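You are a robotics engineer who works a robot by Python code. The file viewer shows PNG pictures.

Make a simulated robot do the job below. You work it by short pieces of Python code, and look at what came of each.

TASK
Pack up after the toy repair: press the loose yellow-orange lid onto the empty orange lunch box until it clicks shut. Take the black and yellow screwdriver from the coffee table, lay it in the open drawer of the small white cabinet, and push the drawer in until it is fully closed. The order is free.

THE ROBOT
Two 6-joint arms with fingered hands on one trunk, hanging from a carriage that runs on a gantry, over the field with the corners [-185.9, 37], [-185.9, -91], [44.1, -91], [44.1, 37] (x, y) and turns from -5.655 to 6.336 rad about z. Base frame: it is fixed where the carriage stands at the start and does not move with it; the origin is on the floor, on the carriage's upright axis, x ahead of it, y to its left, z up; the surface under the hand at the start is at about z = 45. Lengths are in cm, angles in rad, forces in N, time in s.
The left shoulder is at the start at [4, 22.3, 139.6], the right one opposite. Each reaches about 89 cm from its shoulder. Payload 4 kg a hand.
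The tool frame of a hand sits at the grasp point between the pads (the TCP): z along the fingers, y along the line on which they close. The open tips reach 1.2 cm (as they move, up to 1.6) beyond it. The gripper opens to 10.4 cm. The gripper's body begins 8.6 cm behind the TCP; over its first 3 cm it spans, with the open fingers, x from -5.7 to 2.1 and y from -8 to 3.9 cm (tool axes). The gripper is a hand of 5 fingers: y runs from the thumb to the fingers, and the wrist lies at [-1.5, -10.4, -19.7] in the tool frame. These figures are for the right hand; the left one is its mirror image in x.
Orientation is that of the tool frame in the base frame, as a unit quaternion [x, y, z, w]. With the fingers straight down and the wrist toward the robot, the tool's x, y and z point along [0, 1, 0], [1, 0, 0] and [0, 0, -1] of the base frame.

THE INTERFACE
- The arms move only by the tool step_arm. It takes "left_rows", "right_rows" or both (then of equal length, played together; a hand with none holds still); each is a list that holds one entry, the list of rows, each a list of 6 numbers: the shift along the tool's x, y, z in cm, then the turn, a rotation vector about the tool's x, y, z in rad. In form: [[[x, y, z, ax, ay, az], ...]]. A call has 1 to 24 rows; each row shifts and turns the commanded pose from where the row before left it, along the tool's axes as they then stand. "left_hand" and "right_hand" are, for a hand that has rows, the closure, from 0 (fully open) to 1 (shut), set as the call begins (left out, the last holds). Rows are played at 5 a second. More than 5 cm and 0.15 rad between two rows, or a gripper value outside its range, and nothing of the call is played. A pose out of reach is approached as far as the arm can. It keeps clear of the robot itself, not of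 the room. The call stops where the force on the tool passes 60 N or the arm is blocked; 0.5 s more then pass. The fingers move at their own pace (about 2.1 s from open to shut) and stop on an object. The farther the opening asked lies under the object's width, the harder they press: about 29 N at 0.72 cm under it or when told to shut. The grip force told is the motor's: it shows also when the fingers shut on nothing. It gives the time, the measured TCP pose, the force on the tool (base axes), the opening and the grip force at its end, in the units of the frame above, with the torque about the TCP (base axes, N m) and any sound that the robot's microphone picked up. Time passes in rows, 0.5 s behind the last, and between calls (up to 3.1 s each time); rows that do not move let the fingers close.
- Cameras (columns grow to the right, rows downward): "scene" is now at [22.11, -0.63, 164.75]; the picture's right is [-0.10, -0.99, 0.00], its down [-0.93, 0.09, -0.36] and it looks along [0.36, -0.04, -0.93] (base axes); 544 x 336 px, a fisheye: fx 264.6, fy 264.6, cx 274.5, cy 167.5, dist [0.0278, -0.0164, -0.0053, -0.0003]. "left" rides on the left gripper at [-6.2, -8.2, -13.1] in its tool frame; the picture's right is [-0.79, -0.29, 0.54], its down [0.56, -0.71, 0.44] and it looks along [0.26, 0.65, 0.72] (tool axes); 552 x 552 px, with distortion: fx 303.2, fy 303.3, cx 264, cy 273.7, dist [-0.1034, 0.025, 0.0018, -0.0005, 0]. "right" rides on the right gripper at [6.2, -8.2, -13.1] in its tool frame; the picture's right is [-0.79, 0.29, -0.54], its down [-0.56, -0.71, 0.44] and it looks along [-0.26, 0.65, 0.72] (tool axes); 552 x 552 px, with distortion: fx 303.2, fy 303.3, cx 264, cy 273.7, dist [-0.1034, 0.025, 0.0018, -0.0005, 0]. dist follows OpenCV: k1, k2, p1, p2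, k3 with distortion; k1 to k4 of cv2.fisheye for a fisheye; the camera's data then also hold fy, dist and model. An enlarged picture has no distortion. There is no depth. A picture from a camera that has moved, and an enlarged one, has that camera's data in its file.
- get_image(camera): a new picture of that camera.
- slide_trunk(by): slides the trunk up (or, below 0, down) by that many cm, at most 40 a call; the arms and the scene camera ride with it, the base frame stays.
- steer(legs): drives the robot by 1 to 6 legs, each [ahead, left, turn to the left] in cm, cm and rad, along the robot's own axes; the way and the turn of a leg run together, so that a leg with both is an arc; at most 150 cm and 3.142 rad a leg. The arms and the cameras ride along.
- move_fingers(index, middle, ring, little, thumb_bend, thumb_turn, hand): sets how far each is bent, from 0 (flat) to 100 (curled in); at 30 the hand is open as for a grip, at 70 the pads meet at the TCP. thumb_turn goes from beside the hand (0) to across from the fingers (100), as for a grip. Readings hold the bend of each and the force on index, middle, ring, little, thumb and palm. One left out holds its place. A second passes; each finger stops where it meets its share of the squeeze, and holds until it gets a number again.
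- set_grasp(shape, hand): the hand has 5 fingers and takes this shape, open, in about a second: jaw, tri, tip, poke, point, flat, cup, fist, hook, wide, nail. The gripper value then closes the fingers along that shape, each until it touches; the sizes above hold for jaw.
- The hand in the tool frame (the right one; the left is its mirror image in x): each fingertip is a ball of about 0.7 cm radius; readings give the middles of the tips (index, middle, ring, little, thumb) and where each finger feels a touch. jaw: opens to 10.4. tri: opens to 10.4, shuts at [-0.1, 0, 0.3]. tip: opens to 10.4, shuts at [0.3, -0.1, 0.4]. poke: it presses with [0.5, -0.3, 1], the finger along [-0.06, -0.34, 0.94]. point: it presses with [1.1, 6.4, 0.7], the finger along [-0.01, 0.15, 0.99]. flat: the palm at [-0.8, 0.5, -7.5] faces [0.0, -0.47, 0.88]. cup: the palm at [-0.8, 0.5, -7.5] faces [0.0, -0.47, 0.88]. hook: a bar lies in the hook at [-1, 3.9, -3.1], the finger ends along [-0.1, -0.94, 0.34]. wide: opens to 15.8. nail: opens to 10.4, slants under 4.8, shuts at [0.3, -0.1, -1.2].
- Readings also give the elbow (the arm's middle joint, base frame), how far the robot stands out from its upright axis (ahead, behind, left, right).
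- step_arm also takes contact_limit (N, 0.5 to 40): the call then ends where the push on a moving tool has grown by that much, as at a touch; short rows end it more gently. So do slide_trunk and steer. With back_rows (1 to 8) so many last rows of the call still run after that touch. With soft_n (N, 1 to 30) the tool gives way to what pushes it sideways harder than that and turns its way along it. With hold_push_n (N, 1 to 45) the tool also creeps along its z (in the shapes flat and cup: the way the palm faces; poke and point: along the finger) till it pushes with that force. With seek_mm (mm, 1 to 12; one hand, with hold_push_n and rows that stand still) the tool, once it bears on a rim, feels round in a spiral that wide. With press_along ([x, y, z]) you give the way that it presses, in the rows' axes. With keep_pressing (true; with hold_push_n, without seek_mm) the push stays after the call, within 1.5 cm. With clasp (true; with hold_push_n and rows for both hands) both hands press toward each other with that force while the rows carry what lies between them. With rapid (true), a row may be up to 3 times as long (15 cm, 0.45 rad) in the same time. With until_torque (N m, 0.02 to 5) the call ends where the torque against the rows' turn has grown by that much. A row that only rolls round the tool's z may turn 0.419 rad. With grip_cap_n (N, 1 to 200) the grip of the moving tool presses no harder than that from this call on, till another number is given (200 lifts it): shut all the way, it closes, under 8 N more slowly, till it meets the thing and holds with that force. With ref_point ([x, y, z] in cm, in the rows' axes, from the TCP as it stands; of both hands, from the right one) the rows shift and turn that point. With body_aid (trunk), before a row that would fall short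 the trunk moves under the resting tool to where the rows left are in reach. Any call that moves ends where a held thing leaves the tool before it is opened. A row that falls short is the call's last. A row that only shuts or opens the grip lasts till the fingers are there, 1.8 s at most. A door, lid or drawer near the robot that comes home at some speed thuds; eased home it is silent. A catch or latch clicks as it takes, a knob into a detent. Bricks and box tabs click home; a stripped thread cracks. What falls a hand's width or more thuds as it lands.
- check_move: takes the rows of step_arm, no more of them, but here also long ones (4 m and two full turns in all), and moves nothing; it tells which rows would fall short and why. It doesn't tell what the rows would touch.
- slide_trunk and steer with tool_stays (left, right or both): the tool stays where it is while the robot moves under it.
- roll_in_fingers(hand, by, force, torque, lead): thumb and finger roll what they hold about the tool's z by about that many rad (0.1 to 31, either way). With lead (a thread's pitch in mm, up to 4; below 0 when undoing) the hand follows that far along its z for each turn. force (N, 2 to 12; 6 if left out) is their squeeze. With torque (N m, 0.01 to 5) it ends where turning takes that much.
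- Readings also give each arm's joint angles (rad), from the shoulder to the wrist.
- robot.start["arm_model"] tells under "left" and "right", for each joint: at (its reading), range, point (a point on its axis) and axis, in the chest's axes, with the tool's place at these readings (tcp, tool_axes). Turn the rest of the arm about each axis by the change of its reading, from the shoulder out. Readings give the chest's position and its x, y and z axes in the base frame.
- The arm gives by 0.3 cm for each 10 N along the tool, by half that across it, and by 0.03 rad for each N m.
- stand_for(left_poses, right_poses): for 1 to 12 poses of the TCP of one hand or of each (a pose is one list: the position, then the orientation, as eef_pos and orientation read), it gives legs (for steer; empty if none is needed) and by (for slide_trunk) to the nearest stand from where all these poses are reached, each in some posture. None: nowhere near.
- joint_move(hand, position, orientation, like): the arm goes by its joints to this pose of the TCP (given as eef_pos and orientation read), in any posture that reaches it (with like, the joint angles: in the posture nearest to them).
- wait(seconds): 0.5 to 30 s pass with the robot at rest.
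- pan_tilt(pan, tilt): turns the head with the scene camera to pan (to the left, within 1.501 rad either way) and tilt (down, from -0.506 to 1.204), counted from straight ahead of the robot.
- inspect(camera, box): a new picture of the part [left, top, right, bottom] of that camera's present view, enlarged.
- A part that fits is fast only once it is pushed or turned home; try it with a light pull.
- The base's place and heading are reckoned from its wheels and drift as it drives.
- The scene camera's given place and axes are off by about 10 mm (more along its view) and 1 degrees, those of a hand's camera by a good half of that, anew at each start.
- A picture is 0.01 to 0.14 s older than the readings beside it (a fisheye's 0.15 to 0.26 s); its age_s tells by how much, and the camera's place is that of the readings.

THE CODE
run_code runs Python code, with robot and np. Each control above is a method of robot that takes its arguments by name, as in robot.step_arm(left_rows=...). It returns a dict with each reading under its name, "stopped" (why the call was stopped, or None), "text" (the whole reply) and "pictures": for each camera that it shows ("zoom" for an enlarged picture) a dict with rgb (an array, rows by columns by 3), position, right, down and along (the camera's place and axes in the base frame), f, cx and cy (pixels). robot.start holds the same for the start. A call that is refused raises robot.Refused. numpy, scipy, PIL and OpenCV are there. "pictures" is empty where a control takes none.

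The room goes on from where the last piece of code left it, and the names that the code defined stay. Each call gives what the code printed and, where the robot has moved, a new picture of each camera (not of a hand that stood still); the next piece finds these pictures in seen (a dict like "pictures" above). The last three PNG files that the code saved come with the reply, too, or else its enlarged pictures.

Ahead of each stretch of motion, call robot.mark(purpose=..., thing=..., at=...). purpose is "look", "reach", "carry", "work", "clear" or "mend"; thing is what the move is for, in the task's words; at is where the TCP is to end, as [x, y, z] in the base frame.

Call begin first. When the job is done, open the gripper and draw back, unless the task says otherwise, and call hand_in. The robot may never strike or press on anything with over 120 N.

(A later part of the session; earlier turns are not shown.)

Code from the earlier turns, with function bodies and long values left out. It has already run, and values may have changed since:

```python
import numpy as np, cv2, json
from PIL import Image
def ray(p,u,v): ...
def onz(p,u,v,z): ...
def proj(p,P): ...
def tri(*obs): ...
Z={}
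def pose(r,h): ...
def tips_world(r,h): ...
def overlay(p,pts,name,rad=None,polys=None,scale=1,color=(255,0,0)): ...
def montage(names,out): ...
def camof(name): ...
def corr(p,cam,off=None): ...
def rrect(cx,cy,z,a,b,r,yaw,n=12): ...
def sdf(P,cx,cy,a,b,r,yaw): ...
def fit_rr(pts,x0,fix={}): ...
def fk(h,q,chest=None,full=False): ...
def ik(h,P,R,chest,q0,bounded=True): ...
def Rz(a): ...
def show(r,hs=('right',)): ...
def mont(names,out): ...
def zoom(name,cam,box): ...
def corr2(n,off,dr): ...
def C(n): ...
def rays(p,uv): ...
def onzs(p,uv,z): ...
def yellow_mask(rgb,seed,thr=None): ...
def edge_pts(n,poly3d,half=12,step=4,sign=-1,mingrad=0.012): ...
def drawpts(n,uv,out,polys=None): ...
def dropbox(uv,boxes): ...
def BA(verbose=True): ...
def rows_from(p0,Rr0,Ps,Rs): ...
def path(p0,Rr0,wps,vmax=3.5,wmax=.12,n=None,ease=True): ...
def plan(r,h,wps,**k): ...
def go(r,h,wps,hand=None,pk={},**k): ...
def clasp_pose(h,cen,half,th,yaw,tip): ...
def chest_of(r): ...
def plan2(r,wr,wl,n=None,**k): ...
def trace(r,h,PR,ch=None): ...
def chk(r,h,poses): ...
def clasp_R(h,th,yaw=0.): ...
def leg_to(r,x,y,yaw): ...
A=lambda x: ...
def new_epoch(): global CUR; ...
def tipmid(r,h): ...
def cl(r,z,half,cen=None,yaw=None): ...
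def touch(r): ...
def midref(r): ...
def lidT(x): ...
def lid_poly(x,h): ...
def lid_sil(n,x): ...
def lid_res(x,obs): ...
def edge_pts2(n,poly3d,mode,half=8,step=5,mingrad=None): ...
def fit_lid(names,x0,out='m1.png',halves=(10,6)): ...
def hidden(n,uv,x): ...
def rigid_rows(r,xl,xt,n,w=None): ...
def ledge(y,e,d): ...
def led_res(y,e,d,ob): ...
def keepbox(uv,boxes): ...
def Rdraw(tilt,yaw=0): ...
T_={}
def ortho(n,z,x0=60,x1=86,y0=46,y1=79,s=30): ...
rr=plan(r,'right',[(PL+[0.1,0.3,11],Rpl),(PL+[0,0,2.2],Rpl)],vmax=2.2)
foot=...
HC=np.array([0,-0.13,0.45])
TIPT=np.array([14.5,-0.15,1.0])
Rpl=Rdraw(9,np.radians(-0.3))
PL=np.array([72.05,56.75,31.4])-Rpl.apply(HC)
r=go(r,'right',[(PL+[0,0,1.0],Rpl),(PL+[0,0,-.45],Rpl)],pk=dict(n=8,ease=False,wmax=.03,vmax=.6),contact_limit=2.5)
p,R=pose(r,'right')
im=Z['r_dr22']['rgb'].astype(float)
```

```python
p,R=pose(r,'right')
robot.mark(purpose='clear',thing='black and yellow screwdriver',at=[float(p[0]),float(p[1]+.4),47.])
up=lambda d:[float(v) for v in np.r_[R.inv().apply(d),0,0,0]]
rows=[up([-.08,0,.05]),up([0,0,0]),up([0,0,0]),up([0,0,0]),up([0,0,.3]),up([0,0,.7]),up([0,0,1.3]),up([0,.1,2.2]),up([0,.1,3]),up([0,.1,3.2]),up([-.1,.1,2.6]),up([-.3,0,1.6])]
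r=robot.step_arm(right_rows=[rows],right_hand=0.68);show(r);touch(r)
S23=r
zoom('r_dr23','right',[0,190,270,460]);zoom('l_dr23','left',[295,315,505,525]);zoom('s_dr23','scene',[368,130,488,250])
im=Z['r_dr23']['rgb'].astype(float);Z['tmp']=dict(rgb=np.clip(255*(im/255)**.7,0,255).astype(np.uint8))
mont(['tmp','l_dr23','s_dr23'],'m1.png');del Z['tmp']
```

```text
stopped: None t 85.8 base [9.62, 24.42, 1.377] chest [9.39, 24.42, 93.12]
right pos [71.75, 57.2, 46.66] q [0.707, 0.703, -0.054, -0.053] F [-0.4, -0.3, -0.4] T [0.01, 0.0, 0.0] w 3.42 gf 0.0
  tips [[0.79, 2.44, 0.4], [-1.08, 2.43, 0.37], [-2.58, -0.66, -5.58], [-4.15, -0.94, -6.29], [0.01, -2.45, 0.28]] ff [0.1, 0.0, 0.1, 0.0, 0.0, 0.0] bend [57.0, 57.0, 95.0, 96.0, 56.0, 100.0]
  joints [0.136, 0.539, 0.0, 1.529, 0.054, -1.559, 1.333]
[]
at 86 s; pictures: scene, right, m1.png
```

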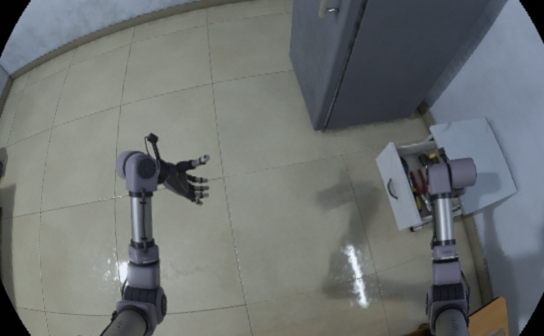

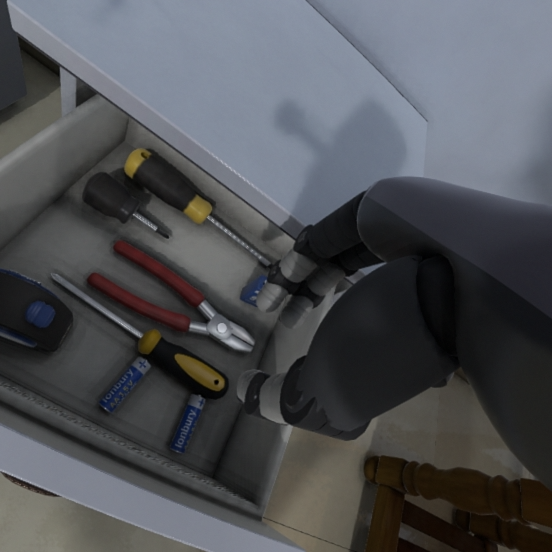

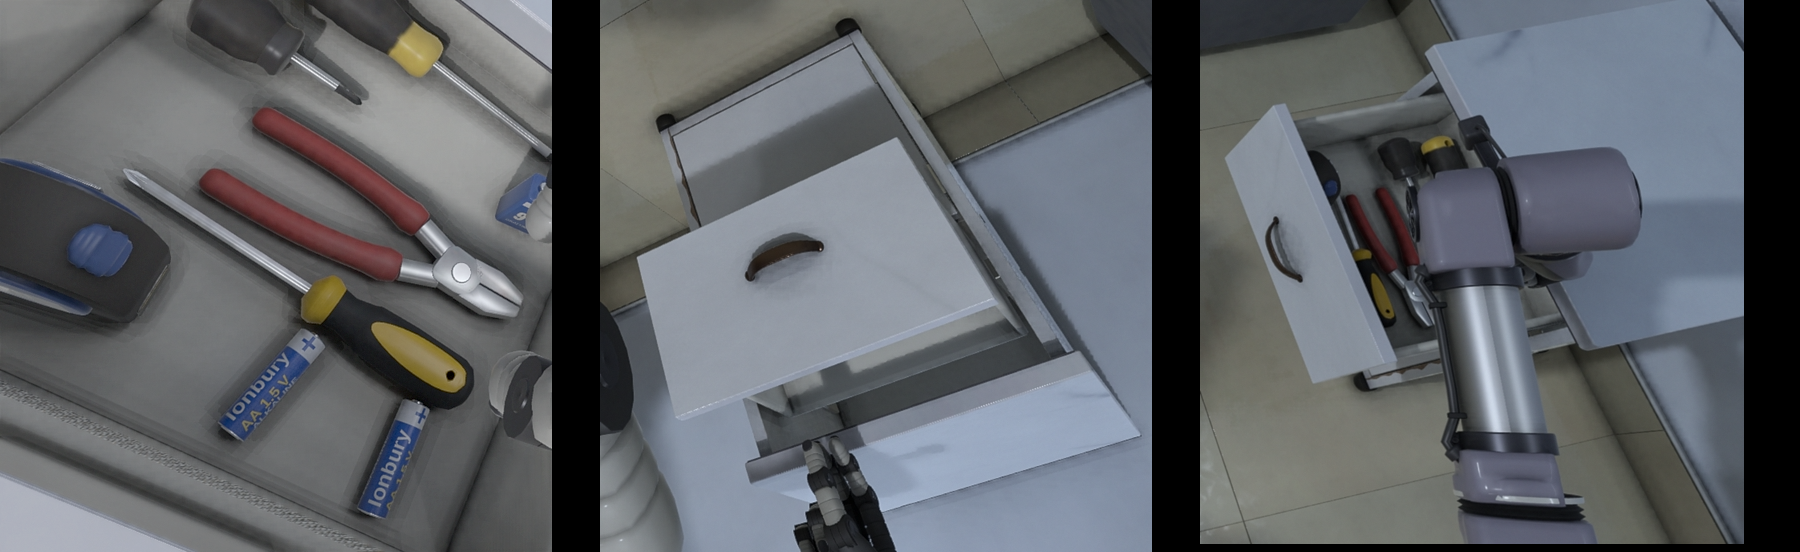

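```python
Rpush=Rdraw(-8,np.radians(3))
rr=plan(r,'right',[([62.5,56.2,48.5],Rdraw(1,.02)),([54.2,55,46.5],Rdraw(-6,.04)),([52.8,54.7,41.5],Rpush),([53.6,54.7,37.8],Rpush)],vmax=3.3)
t=robot.check_move(right_rows=[rr])['text'];print(len(rr),t)
assert 'would fall' not in t
robot.mark(purpose='reach',thing='drawer of the small white cabinet',at=[53.6,54.7,37.8])
r=robot.step_arm(right_rows=[rr],right_hand=0);show(r);touch(r);print(tips_world(r,'right'))
assert r['stopped'] is None
p,R=pose(r,'right')
steps=np.array([.4,.5,.6,.7,.85]+[1.0]*13+[.8,.6,.4]);print(steps.sum())
rr=[[float(v) for v in np.r_[R.inv().apply([d,0,0]),0,0,0]] for d in steps]
t=robot.check_move(right_rows=[rr])['text'];print(t)
assert 'would fall' not in t
robot.mark(purpose='work',thing='drawer of the small white cabinet',at=[75.2,54.7,37.8])
r=robot.step_arm(right_rows=[rr]);show(r);touch(r);print(tips_world(r,'right'),r.get('heard'))
zoom('l_dr24','left',[295,315,505,525]);zoom('s_dr24','scene',[385,115,505,235]);mont(['l_dr24','s_dr24'],'m1.png')
```

```text
11 every row is in reach
right fingertips at the last pose, as now bent (base frame): [[55.9, 55.8, 37.7], [56.0, 54.0, 37.7], [52.2, 52.2, 43.3], [52.0, 50.6, 43.8], [51.1, 54.7, 37.2]]
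stopped: None t 88.4 base [9.62, 24.42, 1.377] chest [9.38, 24.42, 93.13]
right pos [53.54, 54.84, 37.69] q [0.689, 0.721, 0.05, 0.048] F [0.7, -0.4, 0.0] T [-0.04, 0.01, 0.0] w 9.94 gf 0.0
  tips [[1.14, 5.95, 0.26], [-0.98, 5.87, 0.4], [-2.58, -0.66, -5.58], [-4.15, -0.94, -6.29], [0.08, -5.89, 0.19]] ff [0.0, 0.0, 0.0, 0.0, 0.1, 0.0] bend [30.0, 30.0, 95.0, 96.0, 33.0, 98.0]
  joints [-0.115, -0.047, 0.0, 1.548, -0.838, -1.3, 1.496]
[]
[[59.41 56.25 38.26]
 [59.45 54.13 38.11]
 [52.23 52.2  43.13]
 [51.93 50.61 43.79]
 [47.74 54.66 36.69]]
17.849999999999998
every row is in reach
right fingertips at the last pose, as now bent (base frame): [[77.2, 56.2, 38.3], [77.3, 54.1, 38.2], [70.1, 52.2, 43.2], [69.9, 50.6, 43.8], [65.6, 54.5, 36.8]]
stopped: None t 92.8 base [9.62, 24.42, 1.377] chest [9.35, 24.45, 93.12]
right pos [71.26, 54.85, 37.73] q [0.689, 0.722, 0.05, 0.048] F [-2.2, -0.2, 0.8] T [-0.01, -0.08, 0.0] w 10.38 gf 0.0
  tips [[1.14, 5.95, 0.26], [-0.98, 5.87, 0.4], [-2.58, -0.66, -5.58], [-4.15, -0.94, -6.29], [0.08, -5.89, 0.19]] ff [0.0, 2.6, 0.0, 0.1, 0.0, 0.1] bend [30.0, 30.0, 95.0, 96.0, 30.0, 98.0]
  joints [0.012, 0.358, 0.0, 1.325, -0.442, -1.18, 1.492]
['right_touch: [-, [-1.03, 7.27, -1.13], -, -, -]']
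[[77.13 56.27 38.29]
 [77.17 54.15 38.15]
 [69.96 52.21 43.17]
 [69.66 50.62 43.83]
 [65.46 54.66 36.73]] None
at 93 s; pictures: scene, right, m1.png
```

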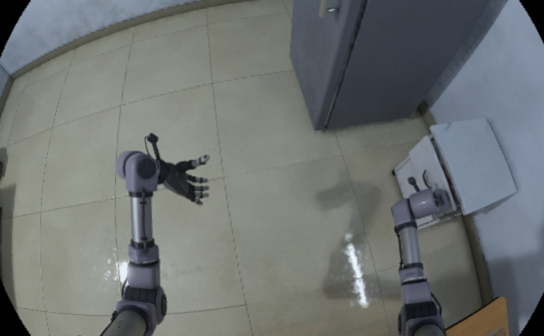

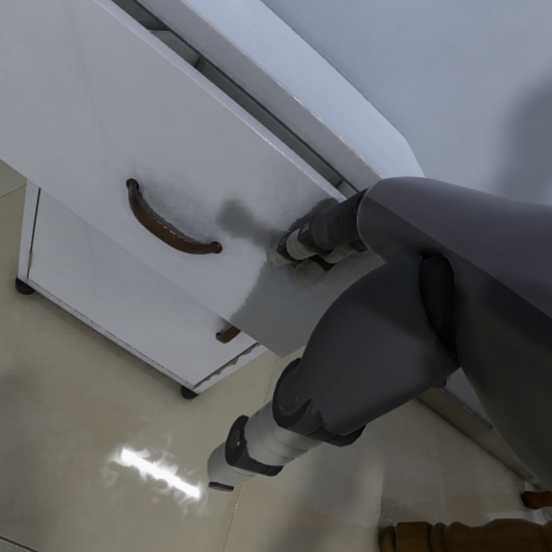

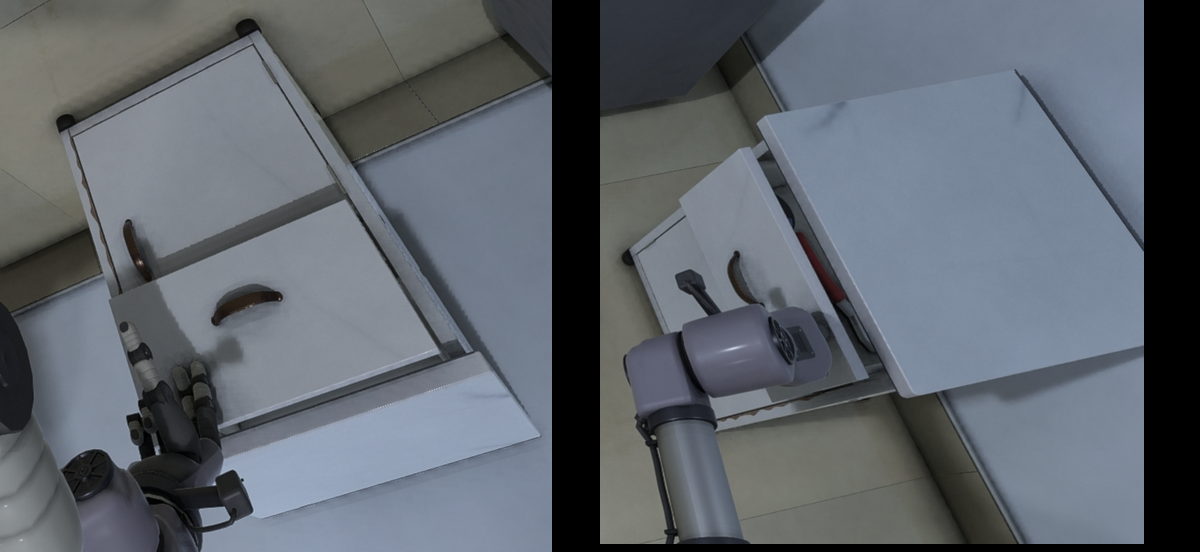

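```python
p,R=pose(r,'right')
ds=[[.4,0,-.3]]*6+[[.35,0,0]]*3+[[.2,0,0]]*12
rr=[[float(v) for v in np.r_[R.inv().apply(d),0,0,0]] for d in ds]
assert 'would fall' not in robot.check_move(right_rows=[rr])['text']
robot.mark(purpose='work',thing='drawer of the small white cabinet',at=[75.4,54.8,35.9])
r=robot.step_arm(right_rows=[rr],contact_limit=8);show(r);touch(r);print(tips_world(r,'right'),r.get('heard'))
S25=r
zoom('l_dr25','left',[295,315,505,525]);zoom('s_dr25','scene',[385,115,505,235]);zoom('r_dr25','right',[0,0,400,400]);mont(['l_dr25','s_dr25','r_dr25'],'m1.png')
```

```text
stopped: None t 97.3 base [9.62, 24.42, 1.377] chest [9.31, 24.4, 93.07]
right pos [76.86, 54.84, 35.92] q [0.689, 0.721, 0.052, 0.049] F [-4.3, 0.2, -0.1] T [0.0, -0.15, -0.02] w 10.35 gf 0.0
  tips [[1.14, 5.95, 0.26], [-0.98, 5.87, 0.4], [-2.58, -0.66, -5.58], [-4.15, -0.94, -6.29], [0.08, -5.89, 0.19]] ff [0.0, 4.5, 0.0, 0.0, 0.0, 0.1] bend [30.0, 30.0, 95.0, 96.0, 30.0, 98.0]
  joints [0.11, 0.424, 0.0, 1.082, -0.398, -1.018, 1.504]
heard thud
['right_touch: [-, [-1.04, 7.28, -1.1], -, -, -]']
[[82.73 56.25 36.51]
 [82.77 54.13 36.36]
 [75.53 52.19 41.35]
 [75.22 50.61 42.01]
 [71.06 54.66 34.89]] thud
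at 97 s; pictures: scene, right, m1.png
```

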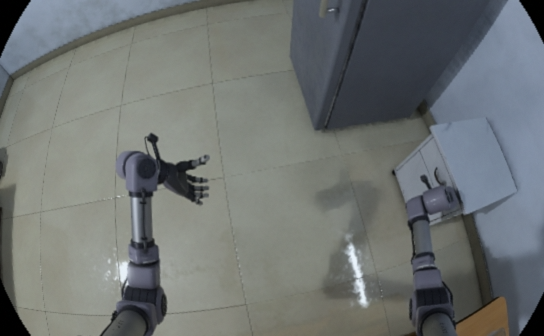

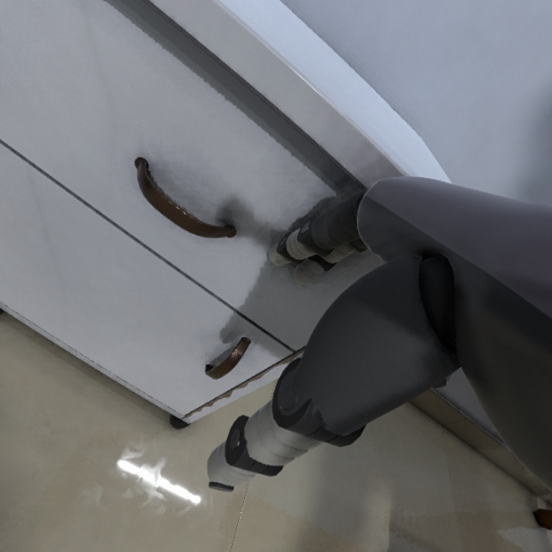

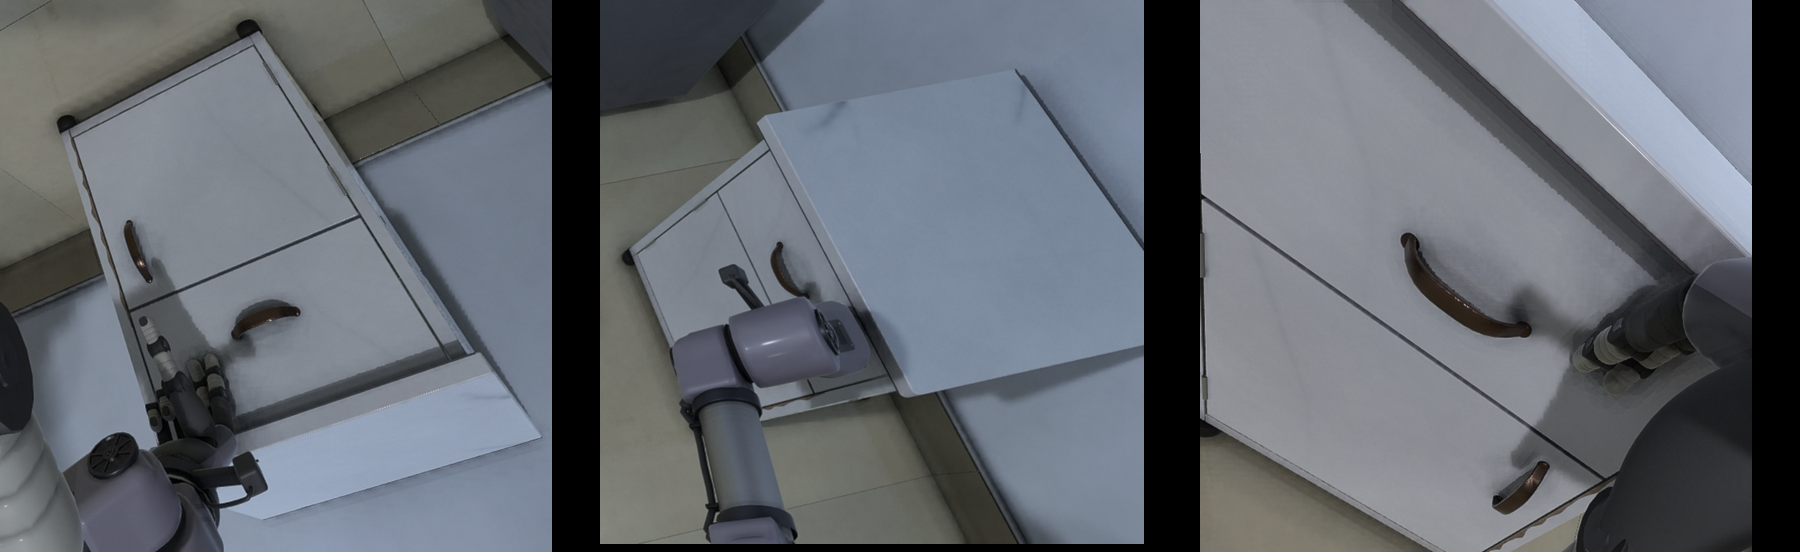

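```python
for nm,obs in dict(dr_l=[('l_dr25',296,312),('r_dr25',210,240),('s_dr25',178,245)],dr_r=[('l_dr25',236,335),('r_dr25',325,330)],door_top=[('l_dr25',149,280),('r_dr25',343,467)],door_bot=[('l_dr25',129,223),('r_dr25',297,499)],
   gap_l=[('l_dr25',360,216),('r_dr25',3,198),('s_dr25',118,192)],gap_r=[('l_dr25',130,311),('r_dr25',401,478)]).items():
    print(nm,tri(*[(C(n),u,v) for n,u,v in obs]))
zoom('r_gap25','right',[0,100,80,180]);zoom('r_gap25b','right',[250,310,320,380]);zoom('l_gap25','left',[410,375,470,435])
mont(['r_gap25','r_gap25b','l_gap25'],'m1.png')
```

```text
dr_l (array([83.45, 66.71, 34.85]), [0.28, 0.23, 0.23])
dr_r (array([83.74, 59.63, 34.8 ]), [0.24, 0.24])
door_top (array([83.2 , 52.55, 26.5 ]), [0.12, 0.12])
door_bot (array([83.61, 52.46, 19.05]), [0.12, 0.12])
gap_l (array([84.13, 77.63, 28.24]), [0.36, 0.24, 0.16])
gap_r (array([83.43, 48.99, 28.76]), [0.01, 0.01])
at 97 s; pictures: m1.png
```

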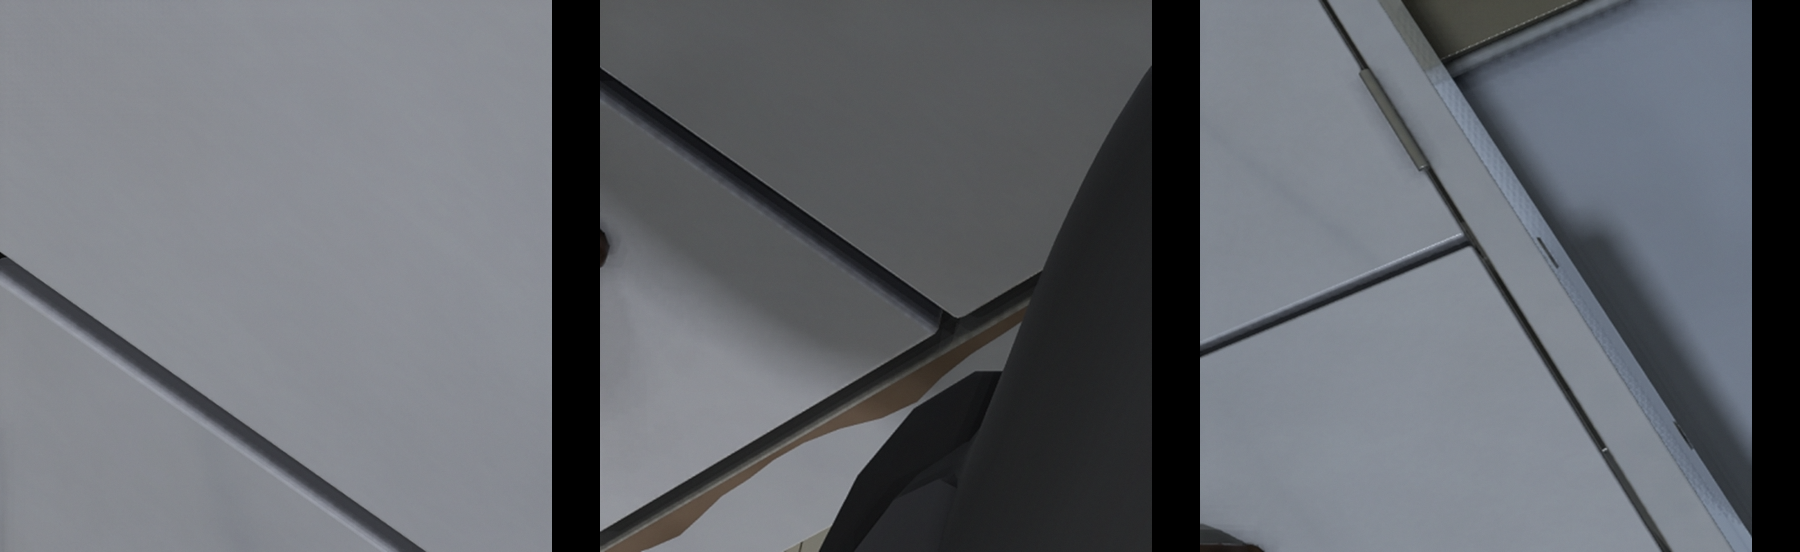

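```python
p,R=pose(r,'right')
robot.mark(purpose='clear',thing='drawer of the small white cabinet',at=[62,53,47])
rr=plan(r,'right',[(p+[-5,0,.7],R),([62,53,47],R)],vmax=3)
assert 'would fall' not in robot.check_move(right_rows=[rr])['text']
r=robot.step_arm(right_rows=[rr]);show(r,('right','left'));print(r.get('heard'))
zoom('l_dr26','left',[295,315,505,525]);zoom('s_dr26','scene',[385,115,505,235]);zoom('l_box26','left',[80,505,200,552])
zoom('r_dr26','right',[0,50,400,450])
mont(['l_dr26','s_dr26','r_dr26'],'m1.png');mont(['l_box26'],'m2.png')
```

```text
stopped: None t 99.5 base [9.62, 24.42, 1.377] chest [9.43, 24.41, 93.07]
right pos [62.42, 52.97, 47.17] q [0.689, 0.722, 0.051, 0.047] F [0.7, 0.5, -0.2] T [0.01, -0.02, 0.02] w 10.37 gf 0.1
  tips [[1.14, 5.95, 0.26], [-0.98, 5.87, 0.4], [-2.58, -0.66, -5.58], [-4.15, -0.94, -6.29], [0.08, -5.89, 0.19]] ff [0.1, 0.0, 0.0, 0.1, 0.0, 0.0] bend [30.0, 30.0, 95.0, 96.0, 30.0, 98.0]
  joints [-0.117, 0.248, 0.0, 1.833, -0.52, -1.539, 1.347]
left pos [2.96, 74.91, 51.82] q [0.565, -0.541, 0.452, -0.429] F [0.2, -0.1, 0.2] T [-0.01, -0.01, 0.03] w 15.63 gf 0.0
  tips [[-1.36, 8.53, -1.69], [1.04, 8.58, -1.6], [3.39, 8.53, -1.98], [6.05, 7.79, -4.05], [-0.02, -8.51, -1.42]] ff [0.1, 0.0, 0.1, 0.0, 0.0, 0.0] bend [11.0, 14.0, 11.0, 0.0, 0.0, 96.0]
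  joints [0.168, 0.19, 0.0, 1.827, 0.902, -1.766, 2.065]
None
at 99 s; pictures: scene, right, m1.png, m2.png
```

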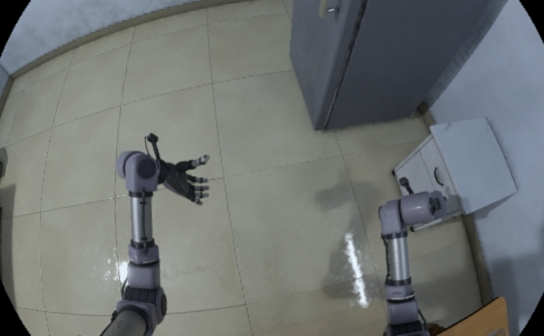

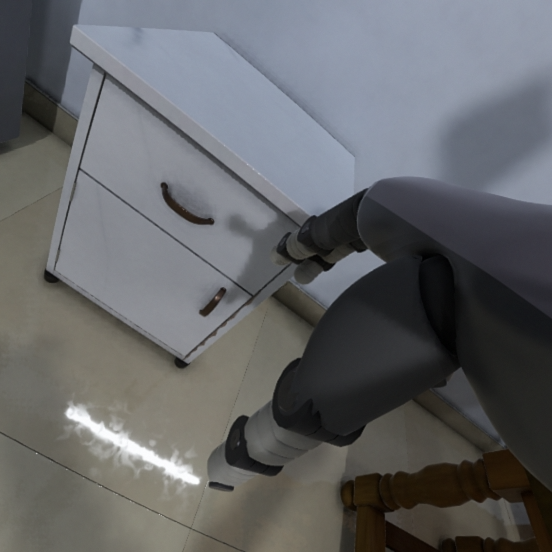

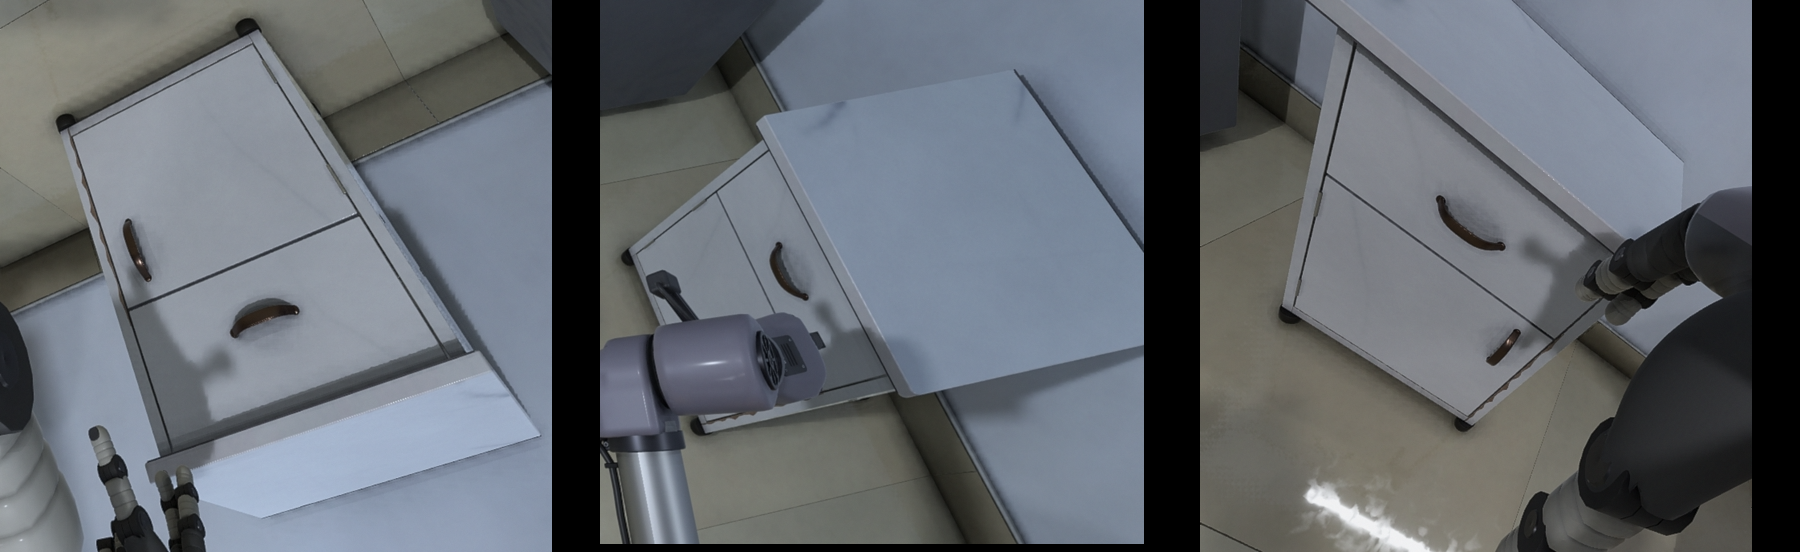

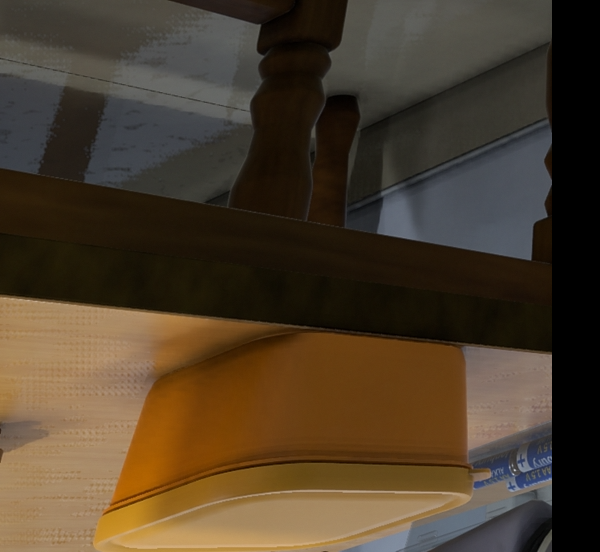

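Request:
hand_in()

```text
Handed in.
```

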